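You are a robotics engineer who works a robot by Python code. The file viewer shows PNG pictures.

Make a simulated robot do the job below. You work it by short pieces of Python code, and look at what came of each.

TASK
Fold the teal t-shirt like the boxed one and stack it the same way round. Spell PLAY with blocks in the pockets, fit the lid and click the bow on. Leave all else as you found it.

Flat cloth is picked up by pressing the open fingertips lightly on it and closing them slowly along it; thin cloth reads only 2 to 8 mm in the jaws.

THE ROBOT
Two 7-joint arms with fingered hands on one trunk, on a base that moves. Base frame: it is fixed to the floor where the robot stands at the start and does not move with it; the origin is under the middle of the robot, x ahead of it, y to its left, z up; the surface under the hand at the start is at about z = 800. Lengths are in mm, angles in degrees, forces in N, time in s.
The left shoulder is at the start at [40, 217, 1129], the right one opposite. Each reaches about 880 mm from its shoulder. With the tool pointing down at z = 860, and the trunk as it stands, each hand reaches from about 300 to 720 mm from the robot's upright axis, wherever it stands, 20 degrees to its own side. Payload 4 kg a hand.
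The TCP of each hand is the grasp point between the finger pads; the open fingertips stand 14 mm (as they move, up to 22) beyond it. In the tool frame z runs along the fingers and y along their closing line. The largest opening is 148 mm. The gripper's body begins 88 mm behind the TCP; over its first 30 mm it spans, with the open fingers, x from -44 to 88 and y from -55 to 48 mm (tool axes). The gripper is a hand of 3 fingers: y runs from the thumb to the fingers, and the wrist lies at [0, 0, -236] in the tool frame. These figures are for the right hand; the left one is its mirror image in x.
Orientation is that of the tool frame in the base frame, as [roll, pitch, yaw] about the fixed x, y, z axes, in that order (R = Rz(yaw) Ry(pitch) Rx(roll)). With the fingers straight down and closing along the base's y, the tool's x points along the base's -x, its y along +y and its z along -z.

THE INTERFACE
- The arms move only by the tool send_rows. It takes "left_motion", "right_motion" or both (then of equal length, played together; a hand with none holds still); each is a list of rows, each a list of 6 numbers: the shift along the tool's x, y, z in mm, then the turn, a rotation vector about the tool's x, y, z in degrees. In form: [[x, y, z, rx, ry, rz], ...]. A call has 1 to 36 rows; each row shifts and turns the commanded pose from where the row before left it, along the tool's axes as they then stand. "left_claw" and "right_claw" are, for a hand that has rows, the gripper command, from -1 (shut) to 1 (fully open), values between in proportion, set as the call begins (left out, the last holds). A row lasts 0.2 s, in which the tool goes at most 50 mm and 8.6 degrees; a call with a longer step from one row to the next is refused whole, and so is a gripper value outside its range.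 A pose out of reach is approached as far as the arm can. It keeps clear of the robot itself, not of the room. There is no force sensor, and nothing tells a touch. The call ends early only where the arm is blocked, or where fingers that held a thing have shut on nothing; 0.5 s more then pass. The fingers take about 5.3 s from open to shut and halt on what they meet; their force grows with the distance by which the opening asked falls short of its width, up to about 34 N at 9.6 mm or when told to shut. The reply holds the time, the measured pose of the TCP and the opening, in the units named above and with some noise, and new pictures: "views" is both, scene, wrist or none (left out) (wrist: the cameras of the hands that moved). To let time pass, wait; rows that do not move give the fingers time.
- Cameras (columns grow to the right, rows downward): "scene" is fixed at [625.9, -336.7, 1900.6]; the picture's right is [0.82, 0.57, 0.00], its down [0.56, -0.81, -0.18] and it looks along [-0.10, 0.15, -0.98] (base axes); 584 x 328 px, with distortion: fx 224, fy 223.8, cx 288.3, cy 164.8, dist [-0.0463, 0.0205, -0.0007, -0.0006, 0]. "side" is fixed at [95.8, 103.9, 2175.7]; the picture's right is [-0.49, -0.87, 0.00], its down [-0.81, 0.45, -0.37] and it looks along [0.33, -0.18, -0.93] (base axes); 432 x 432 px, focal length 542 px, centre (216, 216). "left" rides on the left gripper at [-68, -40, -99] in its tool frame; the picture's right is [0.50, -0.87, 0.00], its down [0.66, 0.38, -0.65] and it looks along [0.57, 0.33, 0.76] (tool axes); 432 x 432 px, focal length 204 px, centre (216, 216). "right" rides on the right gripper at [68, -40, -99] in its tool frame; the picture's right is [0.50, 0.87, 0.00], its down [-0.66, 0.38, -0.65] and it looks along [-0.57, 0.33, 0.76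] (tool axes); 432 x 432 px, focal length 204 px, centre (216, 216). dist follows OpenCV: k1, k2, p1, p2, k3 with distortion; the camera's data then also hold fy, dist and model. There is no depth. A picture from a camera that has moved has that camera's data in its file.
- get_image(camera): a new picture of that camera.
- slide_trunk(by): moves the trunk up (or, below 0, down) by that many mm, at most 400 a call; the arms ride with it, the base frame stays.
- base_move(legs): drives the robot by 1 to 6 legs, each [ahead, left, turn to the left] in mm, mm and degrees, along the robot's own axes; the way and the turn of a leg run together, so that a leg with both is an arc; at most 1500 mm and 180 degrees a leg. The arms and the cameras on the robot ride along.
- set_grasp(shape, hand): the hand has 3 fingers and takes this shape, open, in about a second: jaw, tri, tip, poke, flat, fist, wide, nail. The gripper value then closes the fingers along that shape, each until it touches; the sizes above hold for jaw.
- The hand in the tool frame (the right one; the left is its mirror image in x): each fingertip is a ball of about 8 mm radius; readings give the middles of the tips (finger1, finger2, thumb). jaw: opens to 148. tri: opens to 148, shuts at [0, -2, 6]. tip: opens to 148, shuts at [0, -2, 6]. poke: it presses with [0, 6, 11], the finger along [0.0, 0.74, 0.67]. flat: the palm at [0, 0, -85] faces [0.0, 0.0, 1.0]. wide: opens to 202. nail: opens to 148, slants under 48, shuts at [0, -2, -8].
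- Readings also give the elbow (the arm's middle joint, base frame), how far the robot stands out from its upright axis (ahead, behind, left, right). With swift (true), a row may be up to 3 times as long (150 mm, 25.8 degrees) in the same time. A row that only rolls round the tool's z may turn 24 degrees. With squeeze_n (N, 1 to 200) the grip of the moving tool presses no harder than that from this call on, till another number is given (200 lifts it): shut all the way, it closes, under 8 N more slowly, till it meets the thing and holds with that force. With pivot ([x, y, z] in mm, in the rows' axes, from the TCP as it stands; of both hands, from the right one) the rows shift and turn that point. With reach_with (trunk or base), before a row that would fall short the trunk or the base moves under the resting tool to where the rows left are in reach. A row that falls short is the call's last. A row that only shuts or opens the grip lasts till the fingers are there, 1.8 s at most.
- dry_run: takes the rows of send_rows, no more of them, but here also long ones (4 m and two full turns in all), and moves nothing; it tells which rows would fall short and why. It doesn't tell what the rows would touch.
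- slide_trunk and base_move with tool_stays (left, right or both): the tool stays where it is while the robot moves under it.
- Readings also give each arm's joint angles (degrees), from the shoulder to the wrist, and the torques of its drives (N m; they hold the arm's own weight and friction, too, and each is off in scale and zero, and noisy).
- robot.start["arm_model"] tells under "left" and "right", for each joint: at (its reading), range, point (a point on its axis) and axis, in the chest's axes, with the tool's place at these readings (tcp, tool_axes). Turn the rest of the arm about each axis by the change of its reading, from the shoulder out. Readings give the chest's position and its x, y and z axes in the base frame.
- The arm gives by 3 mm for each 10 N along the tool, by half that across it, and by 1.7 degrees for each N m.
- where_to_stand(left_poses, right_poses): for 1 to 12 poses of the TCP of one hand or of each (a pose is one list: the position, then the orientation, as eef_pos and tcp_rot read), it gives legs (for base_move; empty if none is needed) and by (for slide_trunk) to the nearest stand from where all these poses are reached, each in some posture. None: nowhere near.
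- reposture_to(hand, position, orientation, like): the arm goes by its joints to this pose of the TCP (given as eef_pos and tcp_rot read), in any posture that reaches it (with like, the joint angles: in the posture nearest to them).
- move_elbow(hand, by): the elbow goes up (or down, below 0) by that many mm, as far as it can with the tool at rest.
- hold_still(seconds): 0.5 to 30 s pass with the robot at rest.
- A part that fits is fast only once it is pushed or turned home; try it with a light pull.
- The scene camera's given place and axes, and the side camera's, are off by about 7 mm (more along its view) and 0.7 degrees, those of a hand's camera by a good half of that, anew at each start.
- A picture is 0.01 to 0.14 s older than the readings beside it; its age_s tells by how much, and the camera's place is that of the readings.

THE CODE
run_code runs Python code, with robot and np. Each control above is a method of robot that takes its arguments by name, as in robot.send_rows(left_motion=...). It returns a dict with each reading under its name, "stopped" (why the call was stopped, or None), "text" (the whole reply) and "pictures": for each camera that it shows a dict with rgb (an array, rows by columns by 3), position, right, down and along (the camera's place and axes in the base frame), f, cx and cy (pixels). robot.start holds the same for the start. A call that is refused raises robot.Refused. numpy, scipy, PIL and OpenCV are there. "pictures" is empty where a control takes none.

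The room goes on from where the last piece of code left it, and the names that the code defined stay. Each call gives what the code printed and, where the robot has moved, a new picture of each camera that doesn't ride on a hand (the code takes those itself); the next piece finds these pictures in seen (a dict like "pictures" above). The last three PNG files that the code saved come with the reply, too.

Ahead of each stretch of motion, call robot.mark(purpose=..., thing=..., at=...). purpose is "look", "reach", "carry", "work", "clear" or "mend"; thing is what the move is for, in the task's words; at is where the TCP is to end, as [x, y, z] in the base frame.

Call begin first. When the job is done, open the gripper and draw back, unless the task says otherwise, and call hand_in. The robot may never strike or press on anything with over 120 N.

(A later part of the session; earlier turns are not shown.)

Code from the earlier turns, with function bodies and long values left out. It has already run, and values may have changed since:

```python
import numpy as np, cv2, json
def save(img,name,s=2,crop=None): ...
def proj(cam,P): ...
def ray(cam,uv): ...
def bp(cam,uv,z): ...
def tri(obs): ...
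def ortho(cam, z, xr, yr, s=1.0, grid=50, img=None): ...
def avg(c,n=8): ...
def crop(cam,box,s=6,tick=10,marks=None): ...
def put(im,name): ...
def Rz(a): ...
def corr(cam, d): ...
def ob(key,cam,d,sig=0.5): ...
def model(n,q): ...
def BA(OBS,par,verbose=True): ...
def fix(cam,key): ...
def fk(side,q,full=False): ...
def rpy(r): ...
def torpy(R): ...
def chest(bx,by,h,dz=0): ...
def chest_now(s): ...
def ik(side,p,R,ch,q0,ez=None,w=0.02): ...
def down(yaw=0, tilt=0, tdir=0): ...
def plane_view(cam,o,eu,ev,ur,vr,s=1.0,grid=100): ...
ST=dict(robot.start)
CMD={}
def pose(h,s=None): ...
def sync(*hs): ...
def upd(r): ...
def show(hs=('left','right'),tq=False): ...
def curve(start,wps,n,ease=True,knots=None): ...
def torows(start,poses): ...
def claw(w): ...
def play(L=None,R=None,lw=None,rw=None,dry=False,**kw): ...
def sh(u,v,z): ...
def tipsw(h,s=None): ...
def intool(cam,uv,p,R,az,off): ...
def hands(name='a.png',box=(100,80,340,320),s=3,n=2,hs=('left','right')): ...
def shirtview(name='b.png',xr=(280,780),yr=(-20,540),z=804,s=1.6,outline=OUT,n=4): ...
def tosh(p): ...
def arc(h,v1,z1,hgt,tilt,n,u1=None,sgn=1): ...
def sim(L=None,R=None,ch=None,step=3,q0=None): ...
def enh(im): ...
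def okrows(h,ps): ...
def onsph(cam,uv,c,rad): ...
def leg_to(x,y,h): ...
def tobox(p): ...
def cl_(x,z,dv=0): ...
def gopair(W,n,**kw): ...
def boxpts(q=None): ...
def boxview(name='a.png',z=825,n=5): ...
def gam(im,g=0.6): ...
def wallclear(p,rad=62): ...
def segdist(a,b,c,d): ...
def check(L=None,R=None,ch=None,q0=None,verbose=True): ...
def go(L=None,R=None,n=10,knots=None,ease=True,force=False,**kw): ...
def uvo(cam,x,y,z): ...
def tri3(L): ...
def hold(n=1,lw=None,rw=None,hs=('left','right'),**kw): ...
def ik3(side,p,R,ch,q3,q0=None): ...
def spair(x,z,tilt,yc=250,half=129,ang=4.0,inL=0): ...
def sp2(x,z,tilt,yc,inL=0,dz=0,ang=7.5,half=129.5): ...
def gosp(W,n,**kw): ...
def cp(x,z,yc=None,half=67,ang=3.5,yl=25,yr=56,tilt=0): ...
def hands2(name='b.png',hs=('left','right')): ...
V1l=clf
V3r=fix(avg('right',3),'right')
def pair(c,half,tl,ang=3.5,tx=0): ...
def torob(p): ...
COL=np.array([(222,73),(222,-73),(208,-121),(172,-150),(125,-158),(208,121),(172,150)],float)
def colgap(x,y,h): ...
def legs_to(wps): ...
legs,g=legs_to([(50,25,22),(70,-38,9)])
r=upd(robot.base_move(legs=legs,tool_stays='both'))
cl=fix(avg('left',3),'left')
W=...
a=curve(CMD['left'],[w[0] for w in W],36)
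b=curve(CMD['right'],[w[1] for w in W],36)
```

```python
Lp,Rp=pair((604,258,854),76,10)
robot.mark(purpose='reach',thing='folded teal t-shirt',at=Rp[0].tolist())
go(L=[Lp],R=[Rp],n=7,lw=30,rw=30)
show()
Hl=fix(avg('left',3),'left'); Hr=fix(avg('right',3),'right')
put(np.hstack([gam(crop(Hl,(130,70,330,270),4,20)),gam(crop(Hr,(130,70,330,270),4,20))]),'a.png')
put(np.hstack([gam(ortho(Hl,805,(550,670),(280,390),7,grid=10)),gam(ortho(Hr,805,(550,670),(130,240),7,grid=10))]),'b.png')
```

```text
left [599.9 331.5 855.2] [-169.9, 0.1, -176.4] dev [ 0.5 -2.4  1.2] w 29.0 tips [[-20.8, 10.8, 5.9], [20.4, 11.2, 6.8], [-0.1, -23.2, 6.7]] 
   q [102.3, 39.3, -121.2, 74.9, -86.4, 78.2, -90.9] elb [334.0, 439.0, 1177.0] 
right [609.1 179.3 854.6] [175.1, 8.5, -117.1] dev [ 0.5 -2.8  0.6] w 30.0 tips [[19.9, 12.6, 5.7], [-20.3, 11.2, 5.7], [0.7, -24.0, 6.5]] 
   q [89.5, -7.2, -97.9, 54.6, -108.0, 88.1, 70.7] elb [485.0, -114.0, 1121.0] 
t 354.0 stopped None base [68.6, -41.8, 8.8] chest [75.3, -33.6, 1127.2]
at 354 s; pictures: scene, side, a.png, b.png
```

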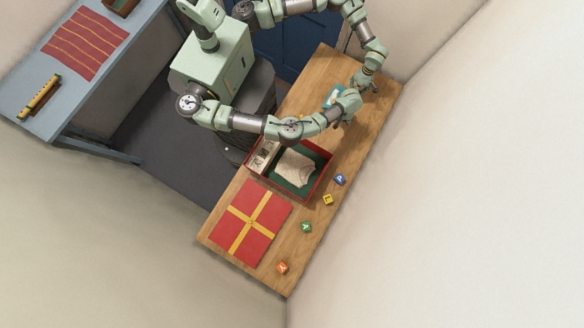

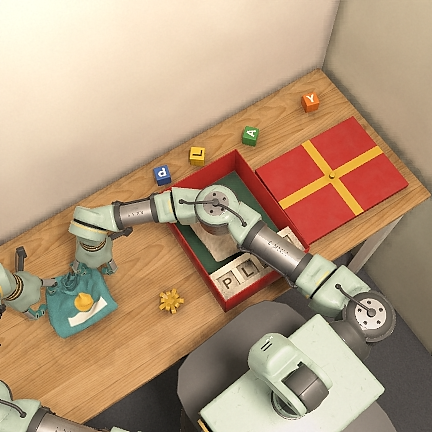

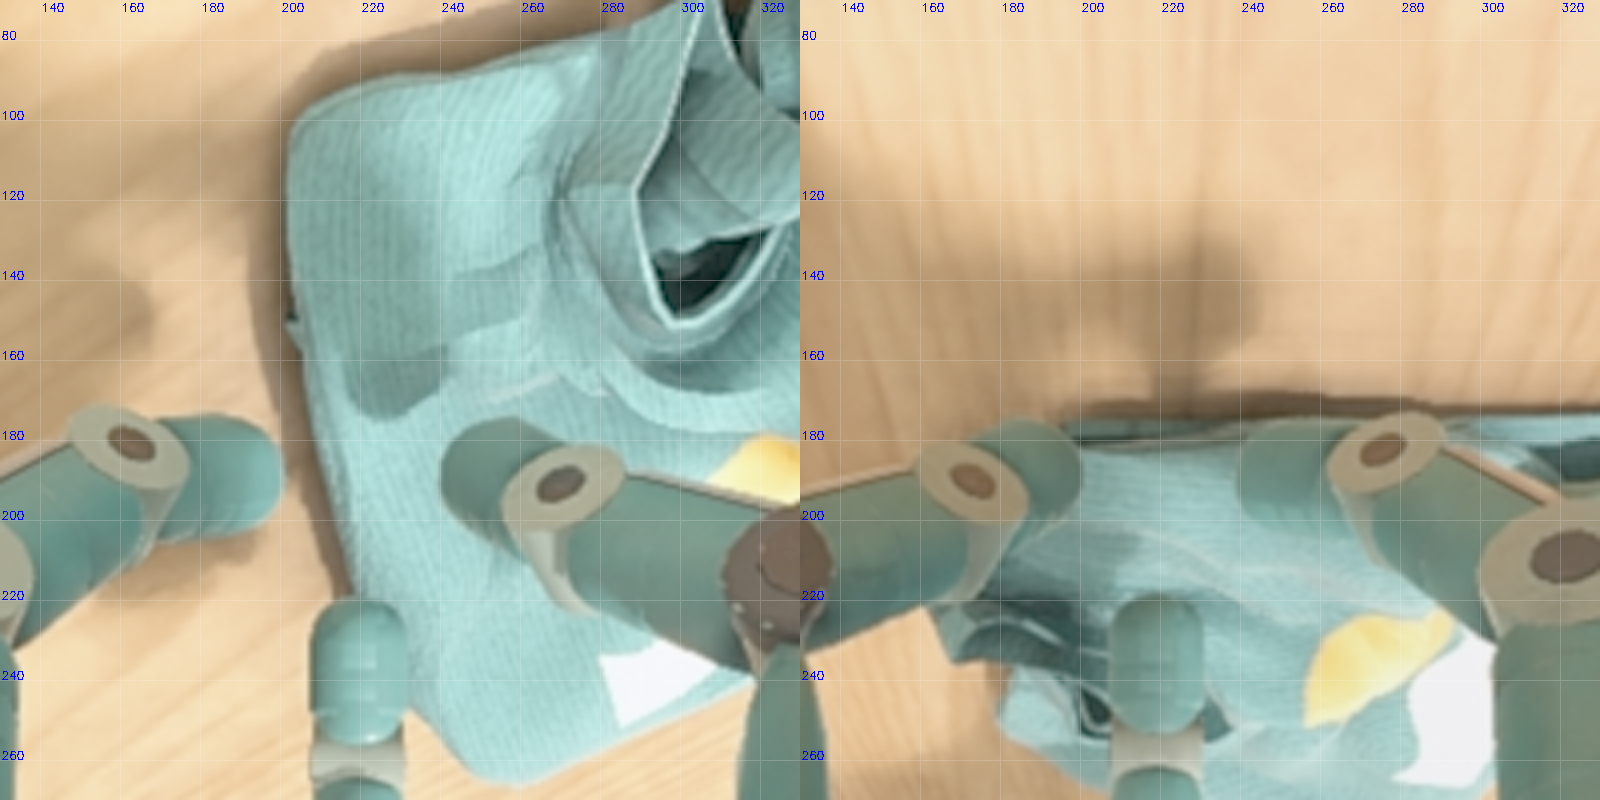

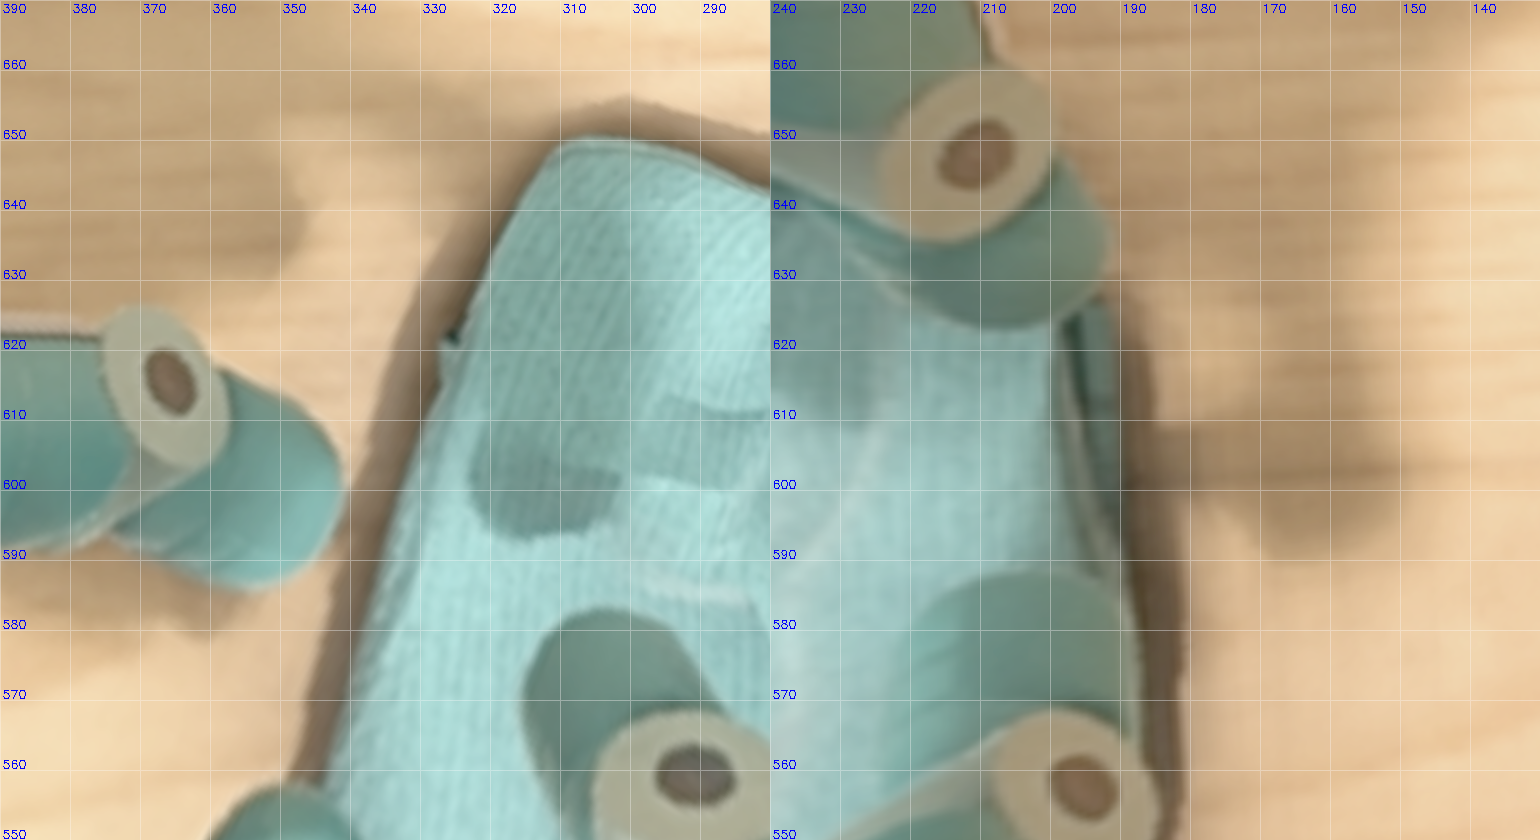

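```python
CMD['left']=(CMD['left'][0]+[0.8,-2.6,1.0],CMD['left'][1]); CMD['right']=(CMD['right'][0]+[1.0,-2.8,1.0],CMD['right'][1])
cD=np.array([602,258,0.])
def pD(z,half,tl=13): return pair((cD[0],cD[1],z),half,tl,ang=2.5)
robot.mark(purpose='reach',thing='folded teal t-shirt',at=pD(818.6,72)[1][0].tolist())
gosp([pD(836,74),pD(818.6,72)],6,lw=36,rw=36)
show(); print(tipsw('left'),tipsw('right'))
Hl=fix(avg('left',3),'left'); Hr=fix(avg('right',3),'right')
put(np.hstack([gam(crop(Hl,(130,90,330,290),4,20)),gam(crop(Hr,(130,90,330,290),4,20))]),'a.png')
```

```text
left [598.5 330.4 818.8] [-166.8, 0.0, -177.4] dev [-0.4  0.5  0.2] w 35.3 tips [[-23.1, 13.6, 6.0], [21.9, 12.9, 6.5], [0.4, -25.8, 6.5]] 
   q [96.8, 39.8, -119.1, 72.2, -84.3, 75.1, -94.5] elb [336.0, 441.0, 1149.0] 
right [603.9 186.3 819. ] [173.5, 11.2, -118.2] dev [-1.2  0.2  0.4] w 36.3 tips [[22.5, 11.9, 6.2], [-21.9, 13.3, 6.1], [-0.4, -25.4, 6.2]] 
   q [85.0, -6.2, -97.2, 56.2, -109.5, 82.3, 74.5] elb [486.0, -120.0, 1093.0] 
t 355.8 stopped None base [68.6, -41.8, 8.8] chest [74.9, -33.7, 1127.3]
[[621.03773573 343.30623296 809.85295475]
 [576.12015455 340.47003693 809.52601091]
 [599.30718594 303.80662399 818.36318958]] [[582.87321918 173.59108075 809.90836319]
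 [602.21530528 212.58356345 818.78529952]
 [626.53741121 176.59853107 810.21426644]]
at 356 s; pictures: scene, side, a.png
```

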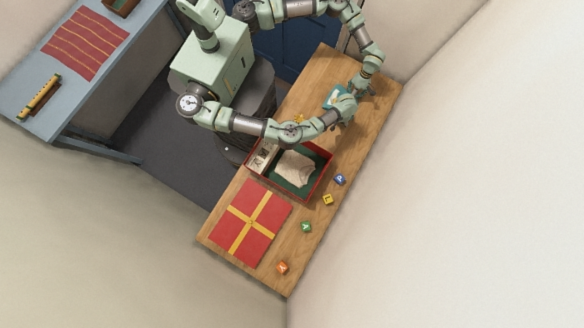

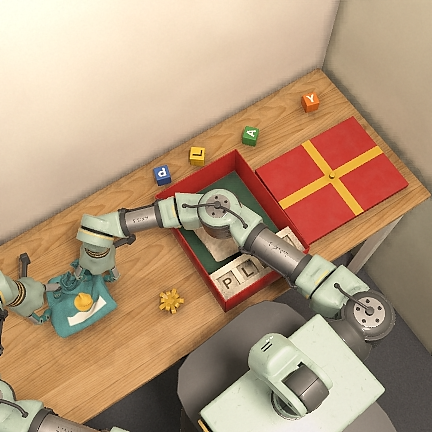

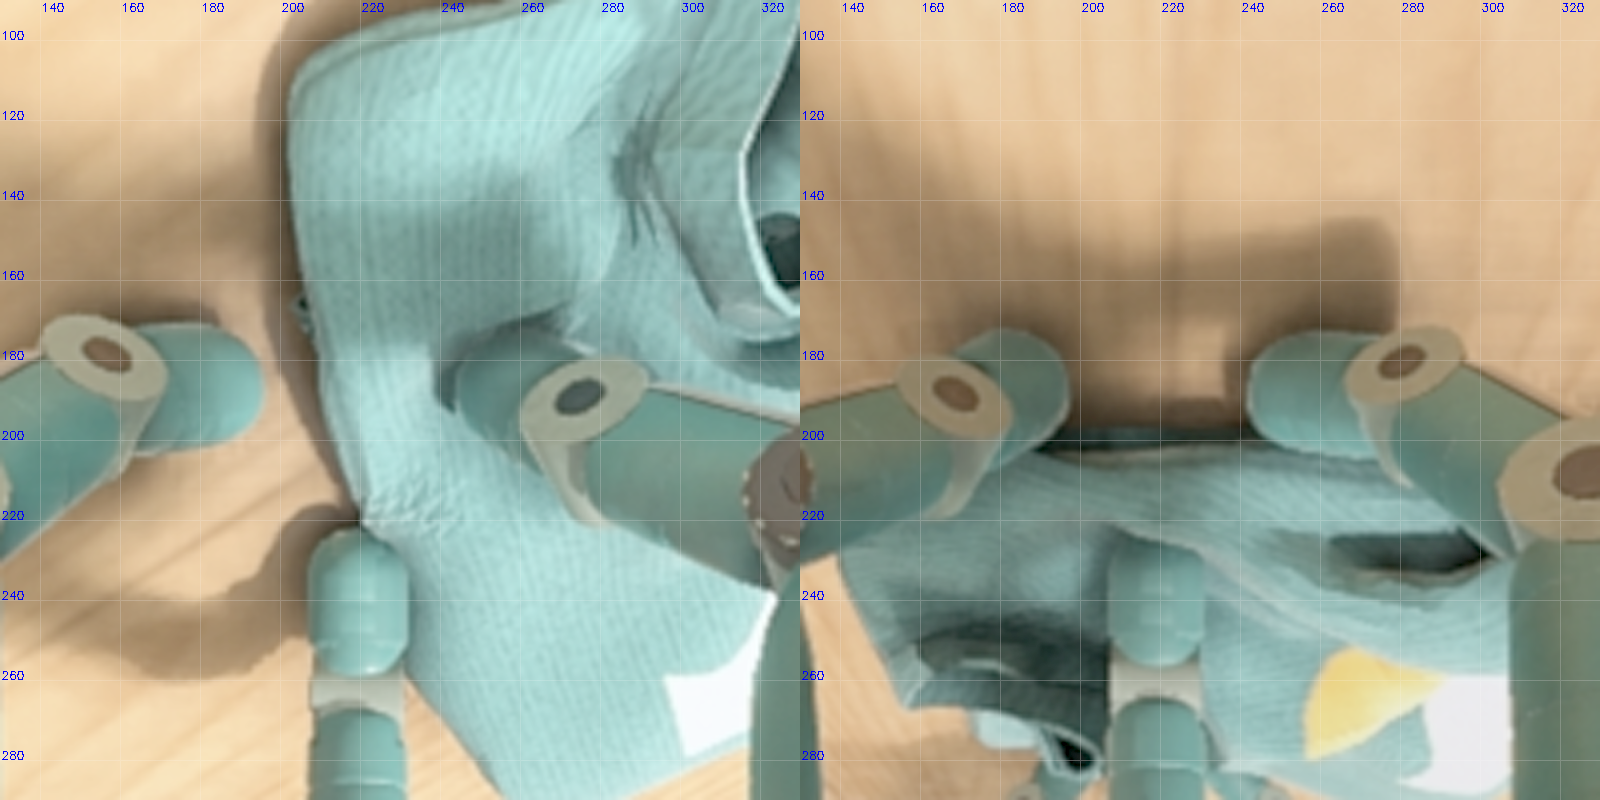

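```python
robot.mark(purpose='reach',thing='folded teal t-shirt',at=pD(816.3,55)[1][0].tolist())
Ws=[pD(817.3,71),pD(816.3,67),pD(815.8,63),pD(815.8,59),pD(815.8,56),pD(816.3,55),pD(816.6,55)]
play([w[0] for w in Ws],[w[1] for w in Ws],lw=0,rw=0,squeeze_n=16)
show(); print(tipsw('left'),tipsw('right'))
Hl=fix(avg('left',3),'left'); Hr=fix(avg('right',3),'right')
put(np.hstack([gam(crop(Hl,(130,90,330,290),4,20)),gam(crop(Hr,(130,90,330,290),4,20))]),'a.png')
```

```text
left [599.4 313.3 818.3] [-166.7, 0.1, -177.4] dev [-0.2  0.4  1.7] w 4.3 tips [[-7.1, 3.8, 7.1], [8.3, 6.2, 5.8], [-0.2, -11.9, 6.5]] 
   q [96.7, 38.7, -118.8, 73.6, -84.7, 74.1, -91.5] elb [341.0, 436.0, 1149.0] 
right [603.6 203.9 819.2] [173.5, 11.4, -118.2] dev [-0.8  0.8  2.6] w 1.0 tips [[8.1, 4.0, 7.6], [-9.2, 5.6, 5.8], [-0.5, -9.3, 5.9]] 
   q [84.6, -9.7, -97.1, 50.6, -108.8, 82.5, 72.2] elb [477.0, -99.0, 1091.0] 
t 358.1 stopped None base [68.6, -41.8, 8.8] chest [73.9, -33.9, 1127.2]
[[606.41258931 315.68529408 810.52864469]
 [590.90770521 317.6186304  811.21477871]
 [600.19922305 300.24666577 814.71228373]] [[596.25008285 200.42338832 810.64068407]
 [602.85852106 215.68098417 815.99085355]
 [612.03229844 201.48564443 812.52038697]]
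at 358 s; pictures: scene, side, a.png
```

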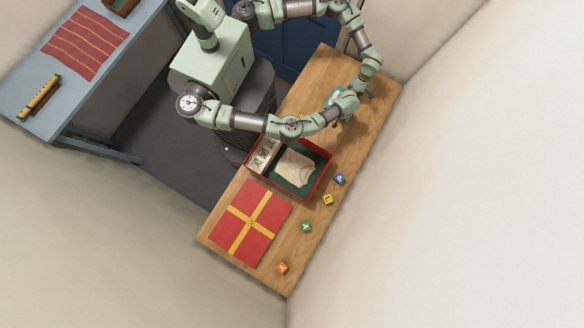

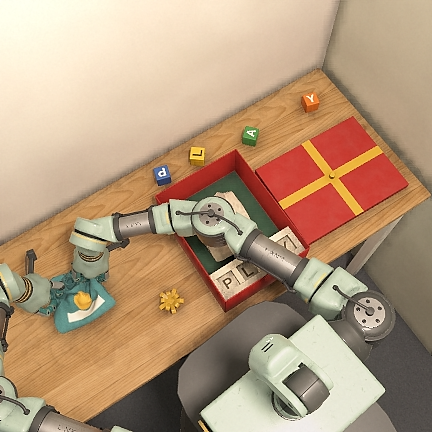

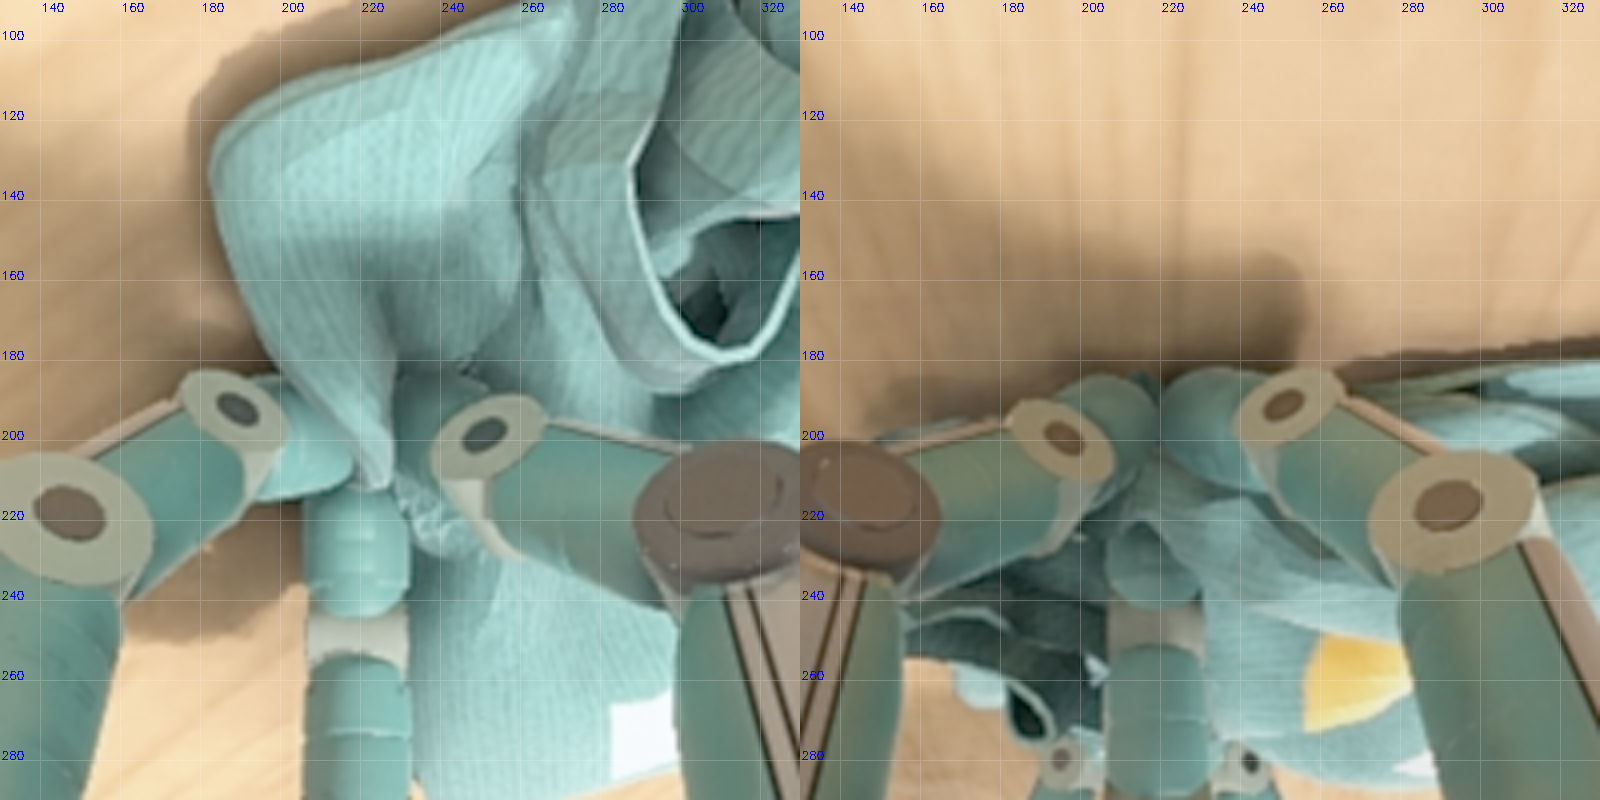

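```python
robot.mark(purpose='carry',thing='folded teal t-shirt',at=[602,203,858])
gosp([pair((598,258,858),55,12,ang=2.5)],5)
show()
pl,pr=hands2('a.png')
V=shirtview('b.png',(440,720),(140,400),830,3)
```

```text
left [595.8 313.4 857.7] [-167.9, 0.2, -177.4] dev [ 0.2  0.5 -0.3] w 3.6 tips [[-7.1, 3.8, 7.1], [8.2, 6.5, 5.1], [0.2, -10.9, 6.0]] 
   q [101.9, 39.8, -119.4, 77.3, -86.2, 77.8, -89.8] elb [333.0, 440.0, 1175.0] 
right [599.9 203.3 857.4] [173.7, 10.4, -118.1] dev [-0.5  0.2 -0.6] w 1.1 tips [[8.1, 4.0, 7.6], [-9.2, 5.6, 5.8], [-0.5, -9.3, 5.9]] 
   q [89.0, -9.3, -96.6, 53.1, -107.6, 86.5, 72.7] elb [480.0, -101.0, 1118.0] 
t 360.2 stopped None base [68.6, -41.8, 8.8] chest [75.2, -33.3, 1127.2]
at 360 s; pictures: scene, side, a.png, b.png
```

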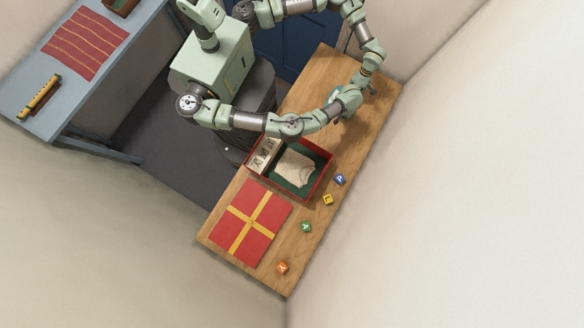

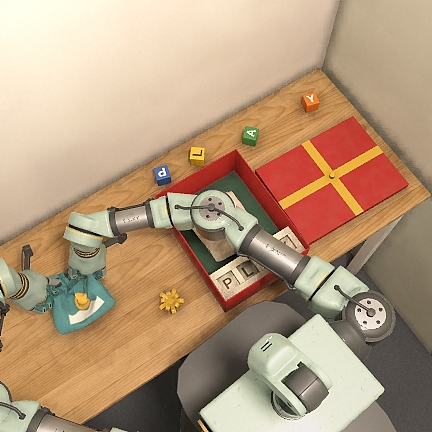

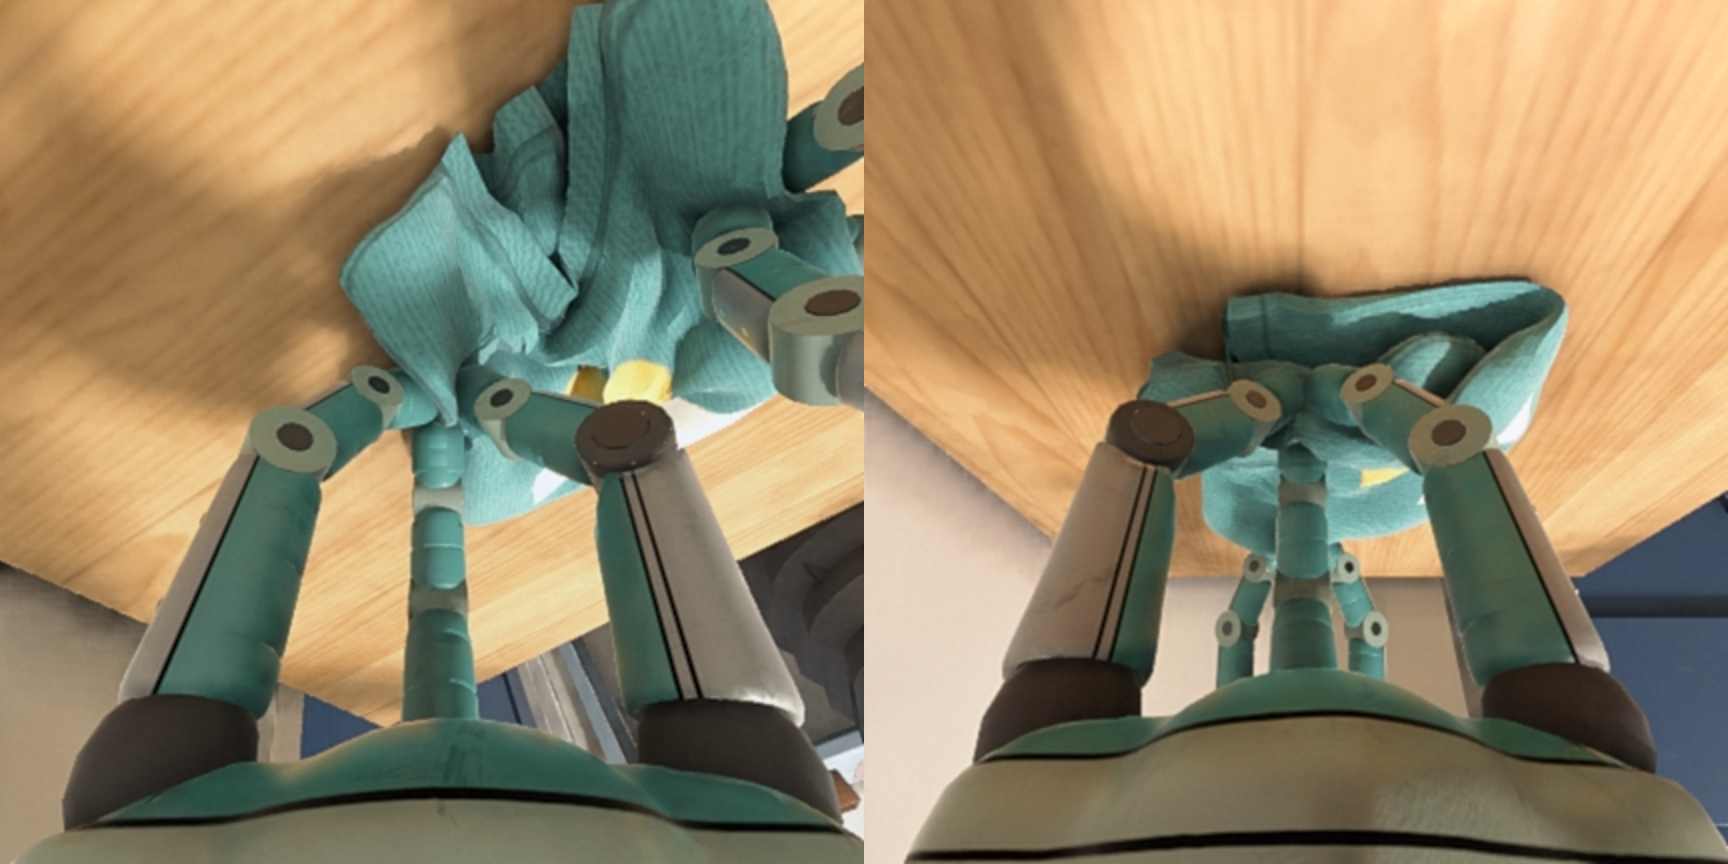

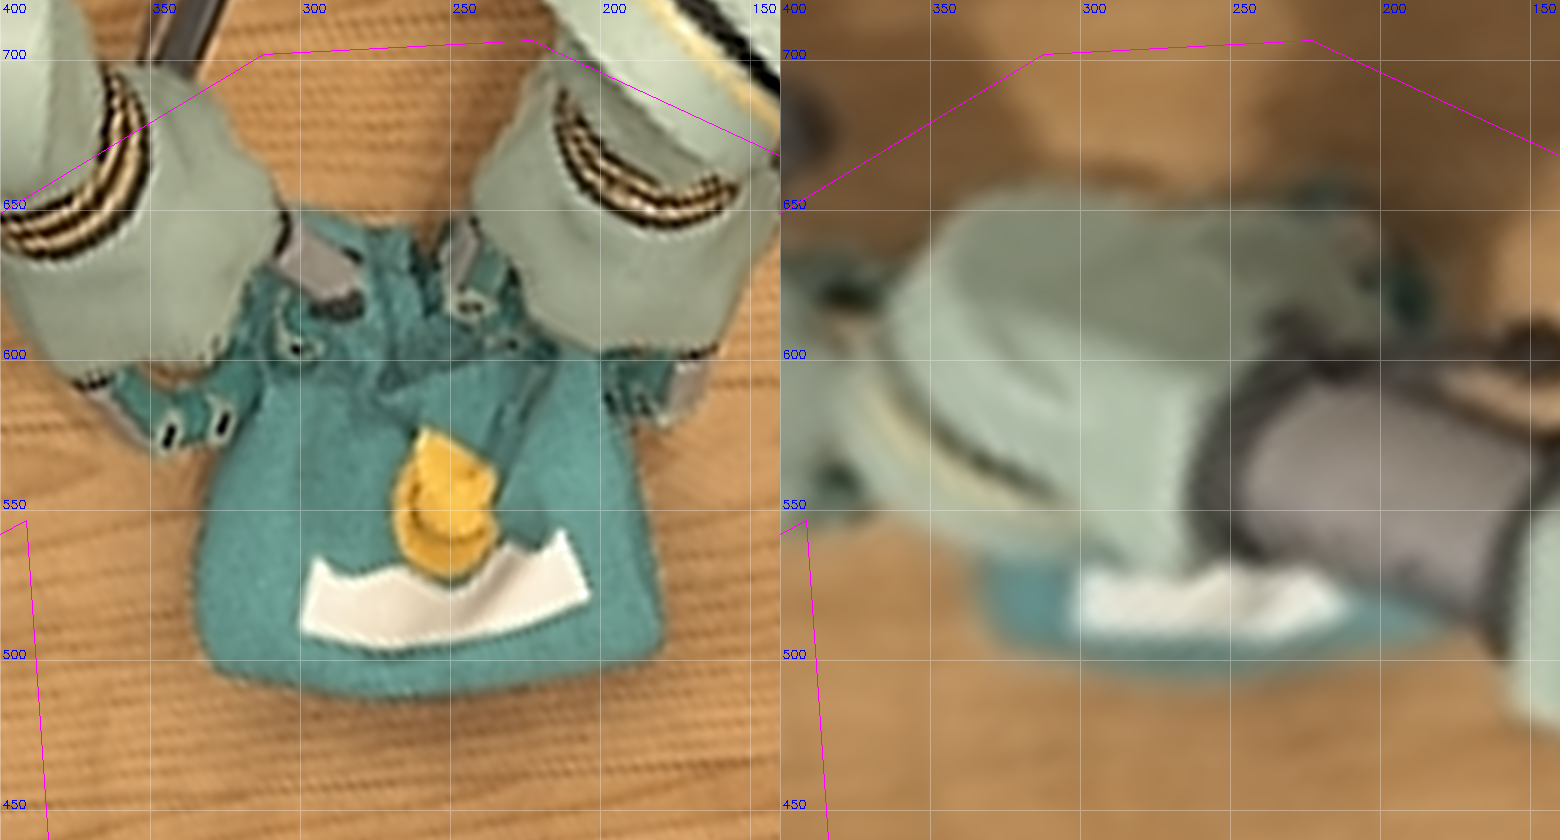

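```python
Hl=fix(avg('left',3),'left'); Hr=fix(avg('right',3),'right')
put(np.hstack([gam(crop(Hl,(150,40,350,270),4,20)),gam(crop(Hr,(130,90,360,320),4,20))]),'a.png')
put(np.hstack([gam(ortho(Hl,805,(480,700),(150,390),4,grid=20)),gam(ortho(Hr,805,(480,700),(130,370),4,grid=20))]),'b.png')
print(bp(Hr,(183,148.5),804),bp(Hr,(230,149),804),bp(Hr,(330,140),804))
```

```text
[626.88854405 194.64849502 804.        ] [590.76269905 193.38081455 804.        ] [517.61784881 182.21559157 804.        ]
at 360 s; pictures: a.png, b.png
```

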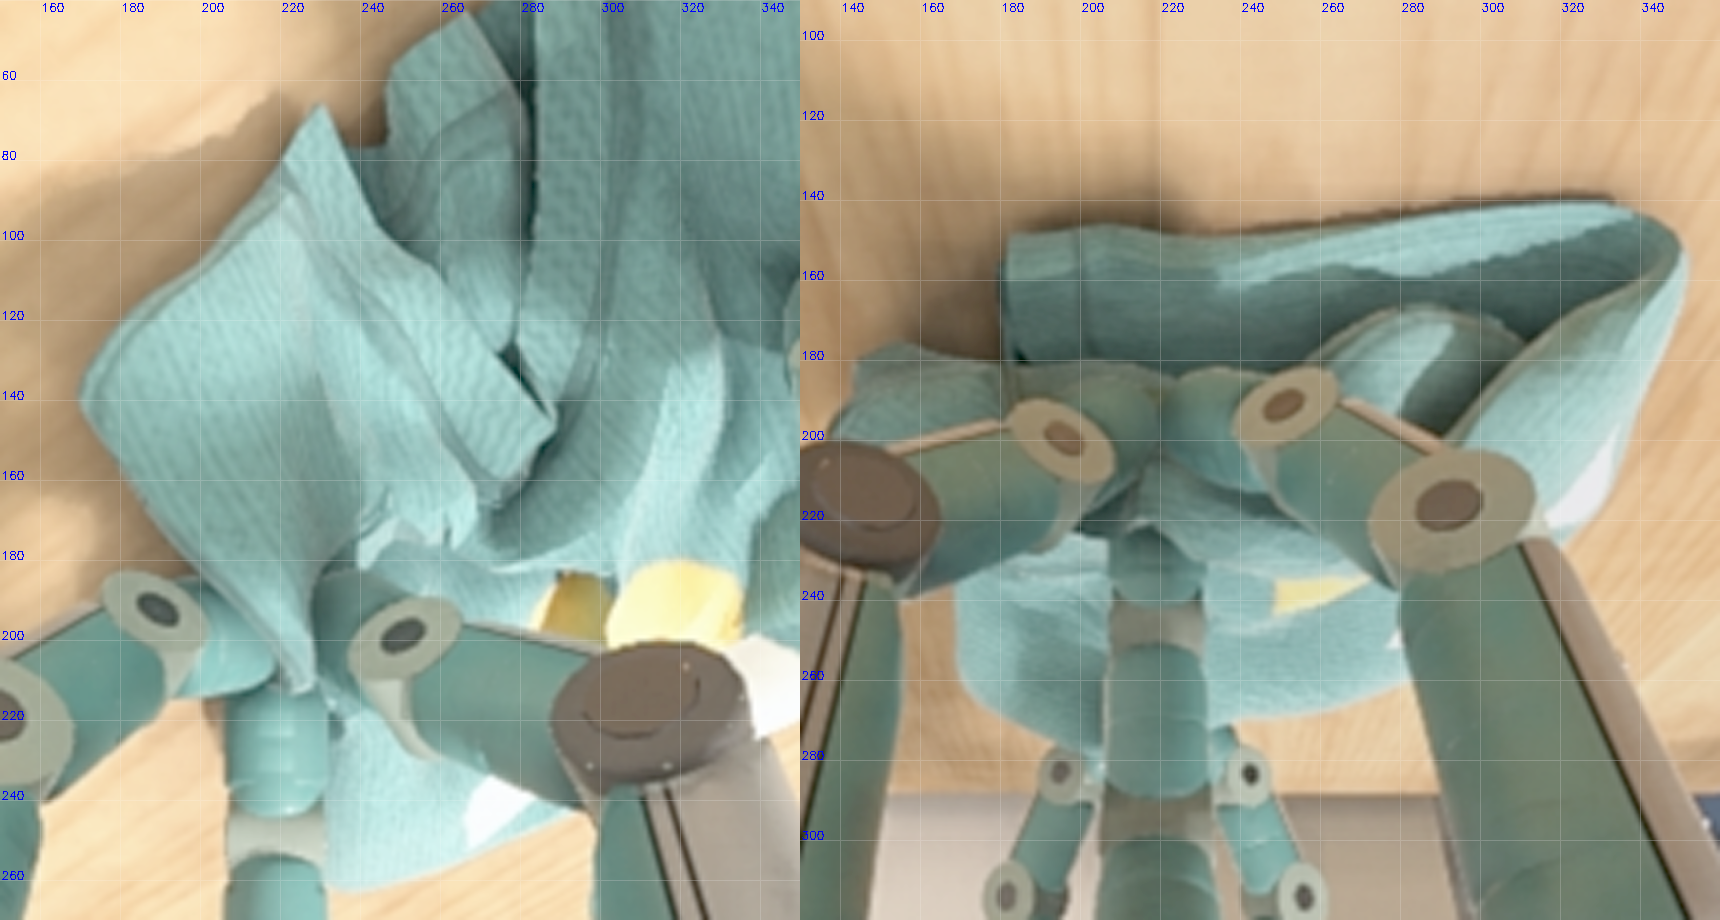

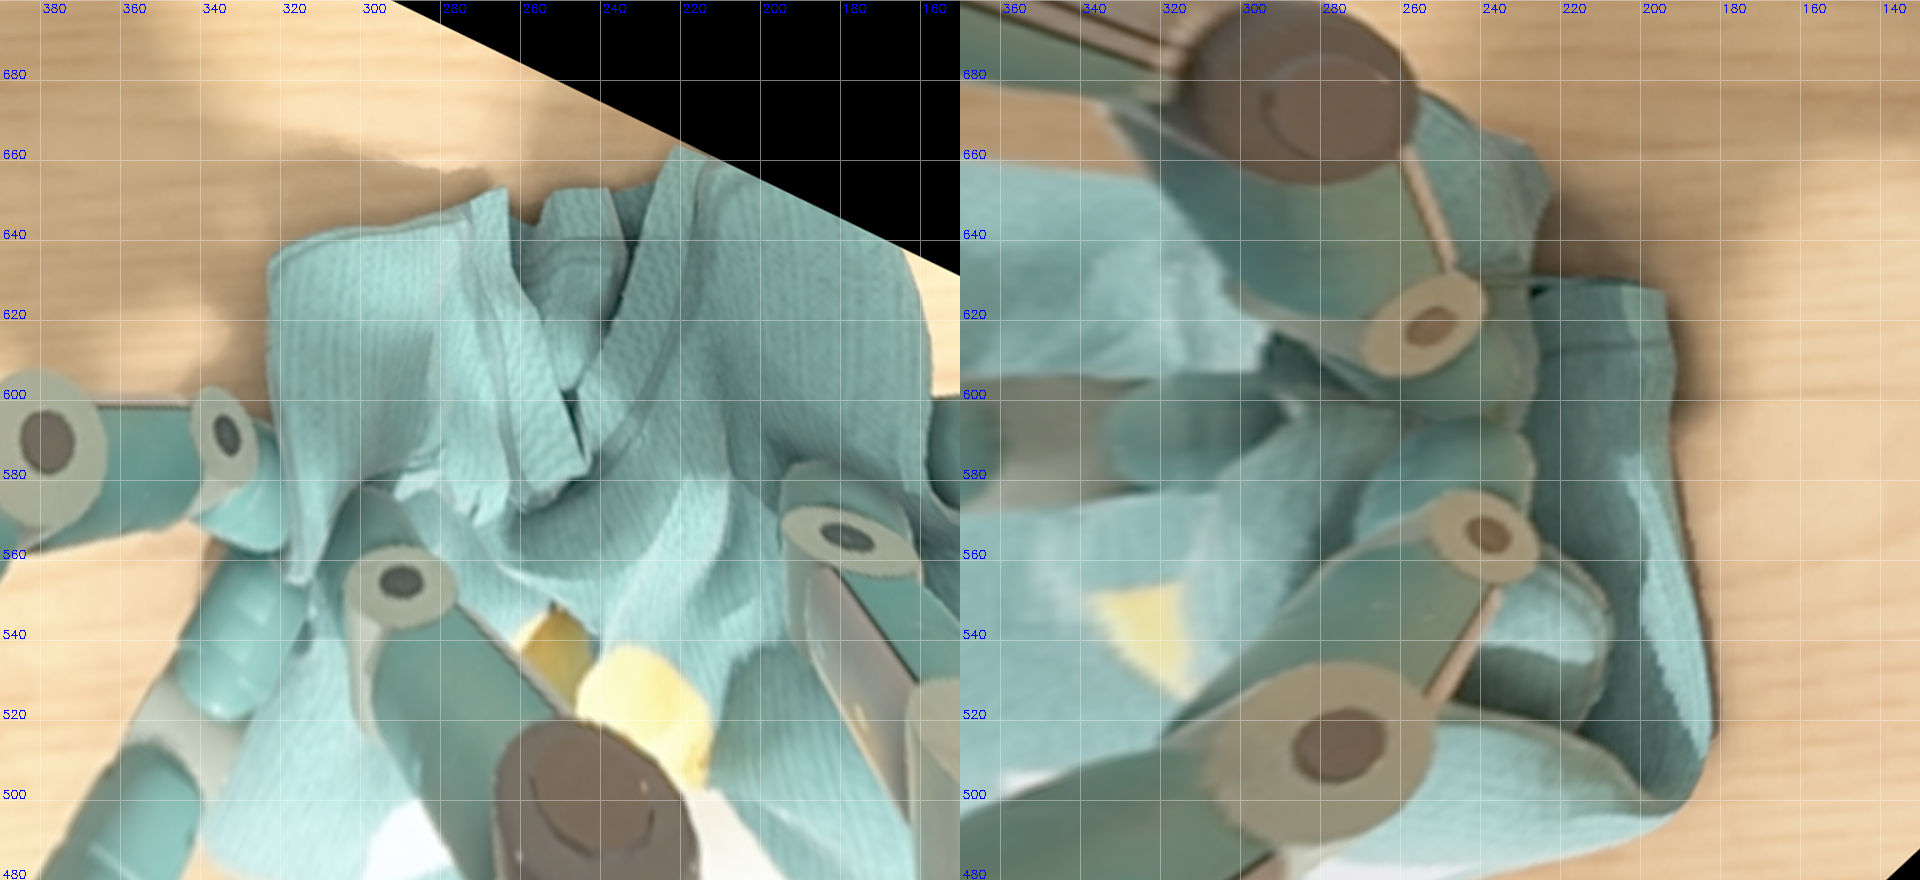

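```python
robot.mark(purpose='look',thing='hem of the teal t-shirt',at=[578,202,876])
gosp([pair((576,257,876),55,12,ang=2.5)],4)
show()
pl,pr=hands2('a.png')
Hl=fix(avg('left',3),'left'); Hr=fix(avg('right',3),'right')
put(np.hstack([gam(ortho(Hl,805,(480,700),(150,390),4,grid=20)),gam(ortho(Hr,805,(480,700),(130,370),4,grid=20))]),'b.png')
```

```text
left [573.9 312.7 875.9] [-167.9, 0.2, -177.4] dev [ 0.3  0.8 -0.1] w 3.6 tips [[-7.1, 3.8, 7.1], [8.2, 6.5, 5.1], [0.2, -10.9, 6.0]] 
   q [105.2, 43.1, -119.8, 84.2, -87.6, 78.4, -86.4] elb [315.0, 455.0, 1188.0] 
right [577.6 202.  875. ] [173.7, 10.4, -118.1] dev [-0.8 -0.1 -1. ] w 1.0 tips [[8.1, 4.0, 7.6], [-9.2, 5.6, 5.8], [-0.5, -9.3, 5.9]] 
   q [91.0, -7.2, -96.0, 61.5, -108.4, 87.1, 78.9] elb [485.0, -114.0, 1131.0] 
t 361.5 stopped None base [68.6, -41.8, 8.8] chest [75.1, -33.3, 1127.2]
at 363 s; pictures: scene, side, a.png, b.png
```

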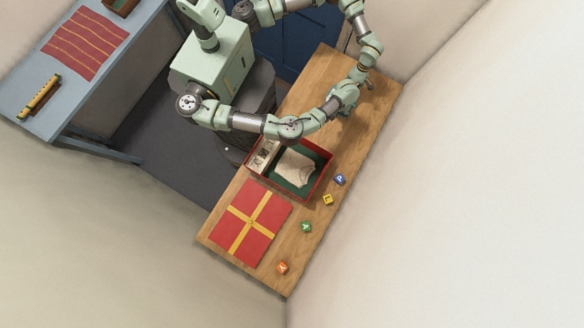

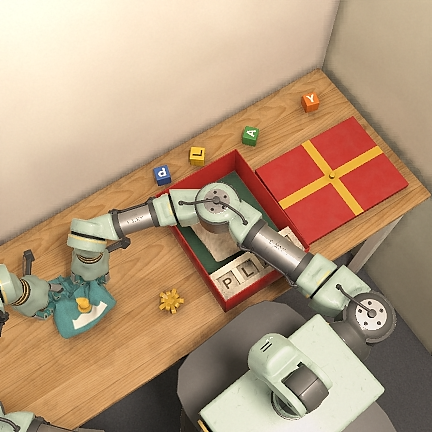

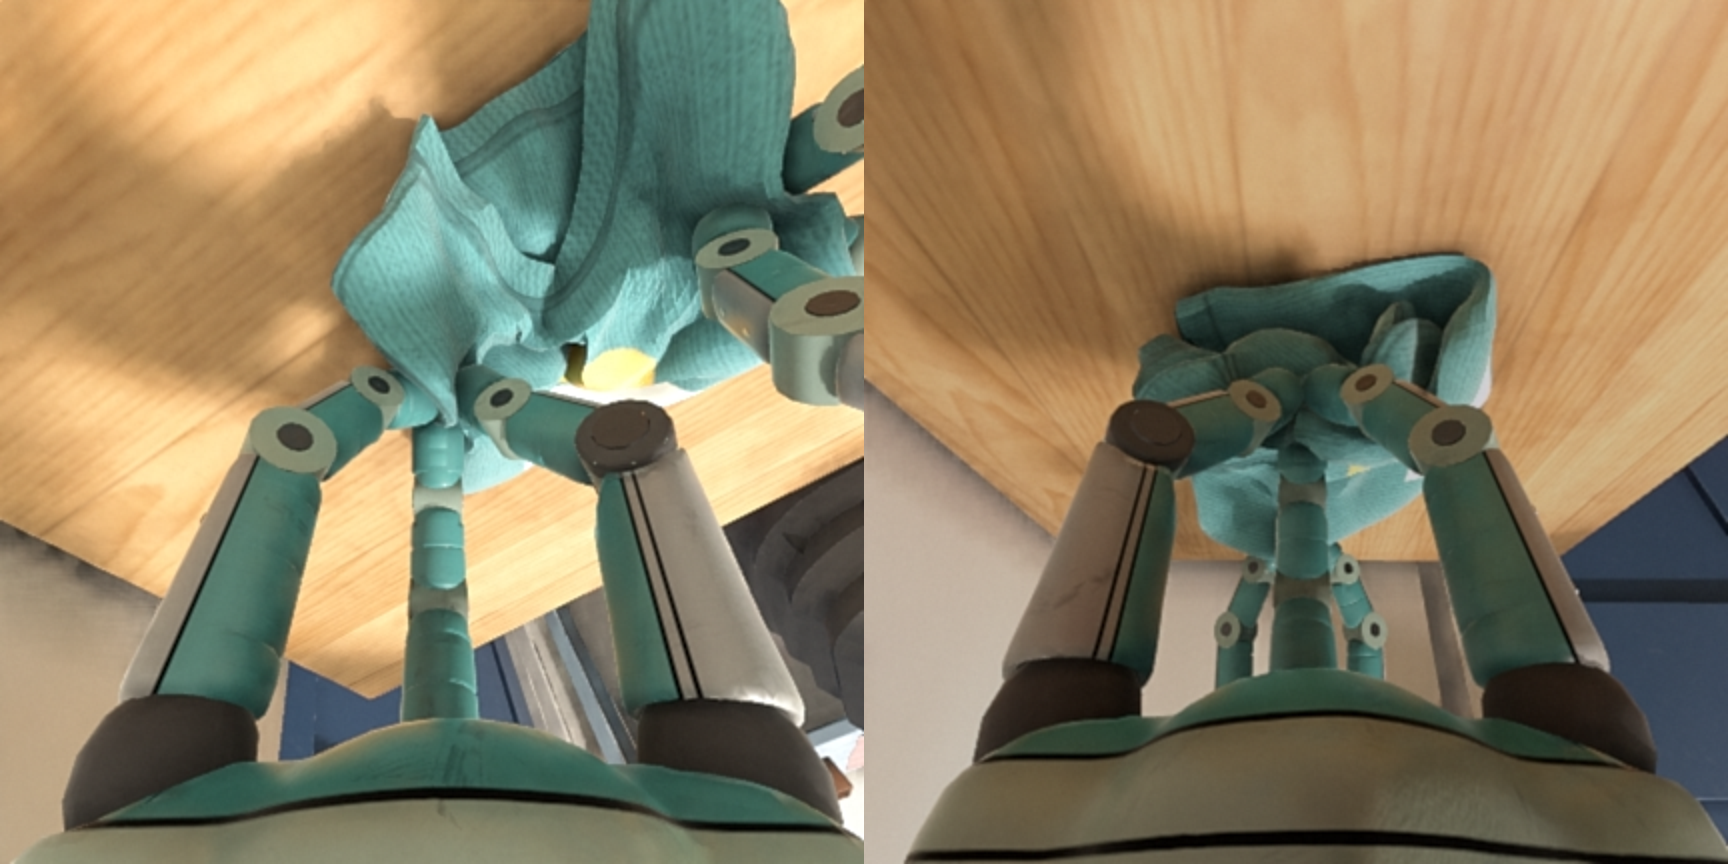

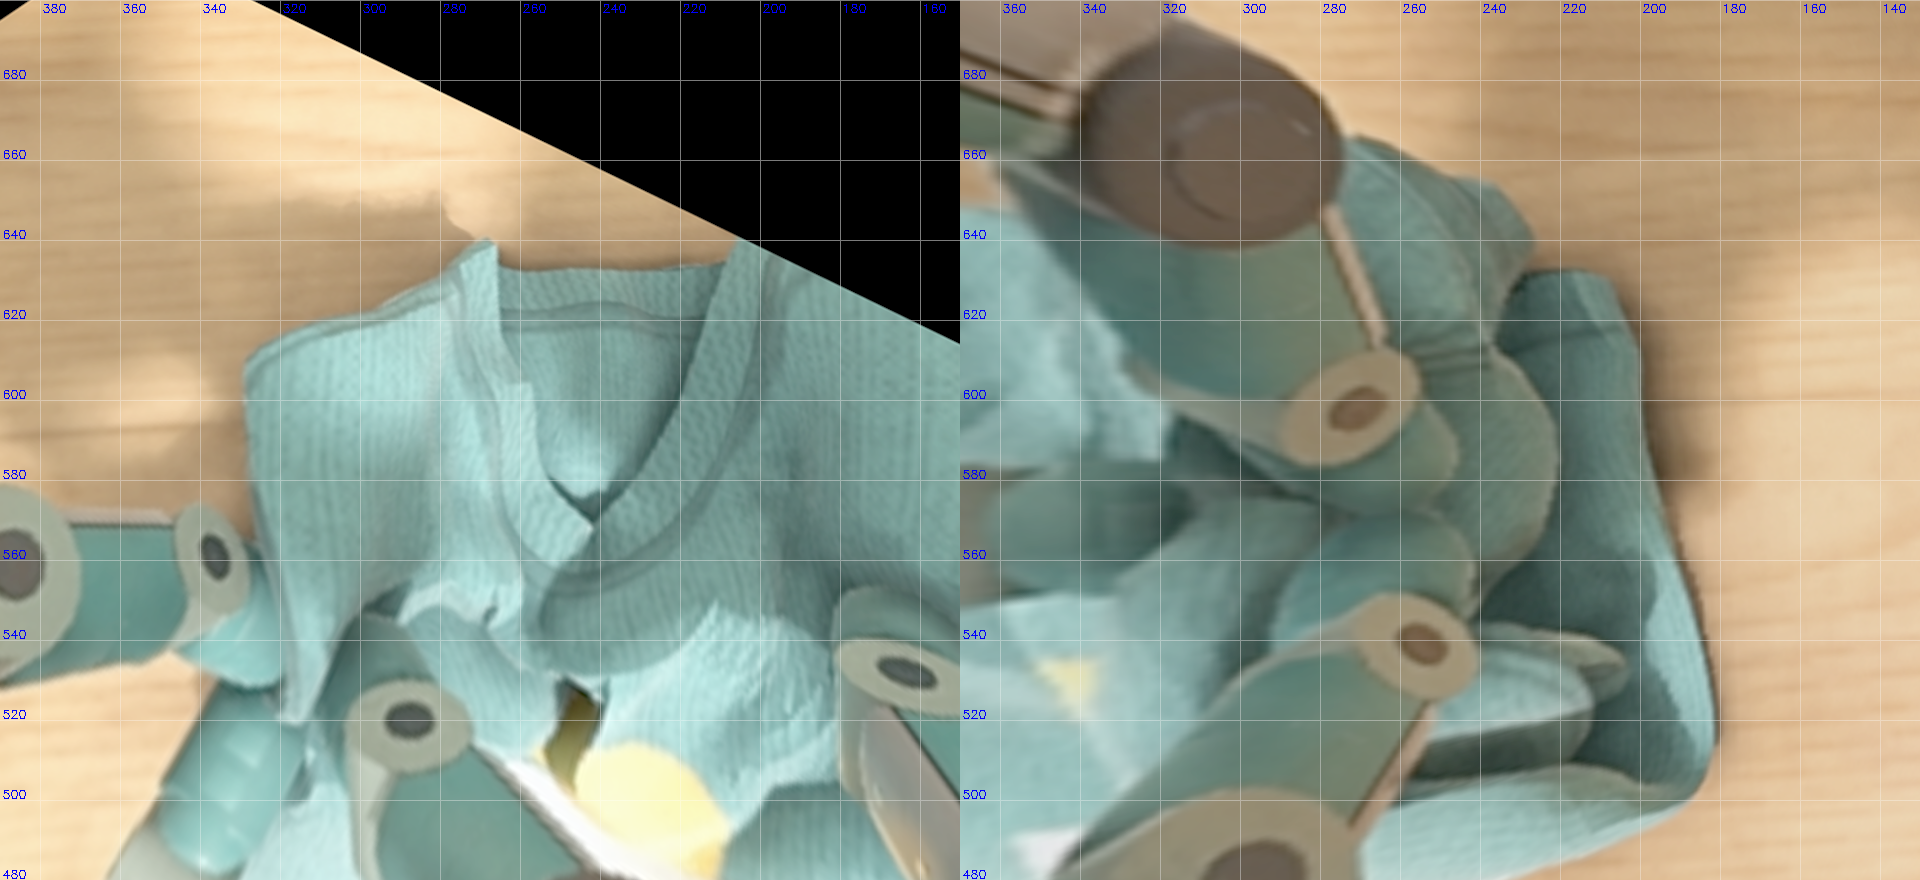

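```python
robot.mark(purpose='mend',thing='hem of the teal t-shirt',at=[602,206,834])
Lw=[pair((597,258,850),55,12,ang=2.5)[0],pair((602,258,822),55,13,ang=2.5)[0]]
Rw=[pair((597,258,856),55,12,ang=2.5)[1],pair((600,258,836),52,13,ang=2.5)[1]]
go(L=Lw,R=Rw,n=7)
show()
Hr=fix(avg('right',3),'right')
put(np.hstack([gam(crop(Hr,(130,110,360,290),5,20)),gam(ortho(Hr,805,(500,680),(150,270),5,grid=10))]),'b.png')
```

```text
left [599.3 313.3 822.6] [-167.0, -0.1, -177.5] dev [-0.3  0.4  0.6] w 3.6 tips [[-7.1, 3.8, 7.1], [8.2, 6.5, 5.1], [0.2, -10.9, 6.0]] 
   q [97.0, 38.9, -118.2, 74.0, -85.7, 75.2, -91.2] elb [340.0, 437.0, 1151.0] 
right [601.5 205.8 835.7] [173.5, 11.2, -118.1] dev [-0.8 -0.2 -0.3] w 1.1 tips [[8.1, 4.0, 7.6], [-9.2, 5.6, 5.8], [-0.5, -9.3, 5.9]] 
   q [86.6, -9.6, -97.0, 52.0, -108.1, 83.8, 72.8] elb [479.0, -99.9, 1103.0] 
t 365.2 stopped None base [68.6, -41.8, 8.8] chest [74.9, -33.4, 1127.2]
at 367 s; pictures: scene, side, b.png
```

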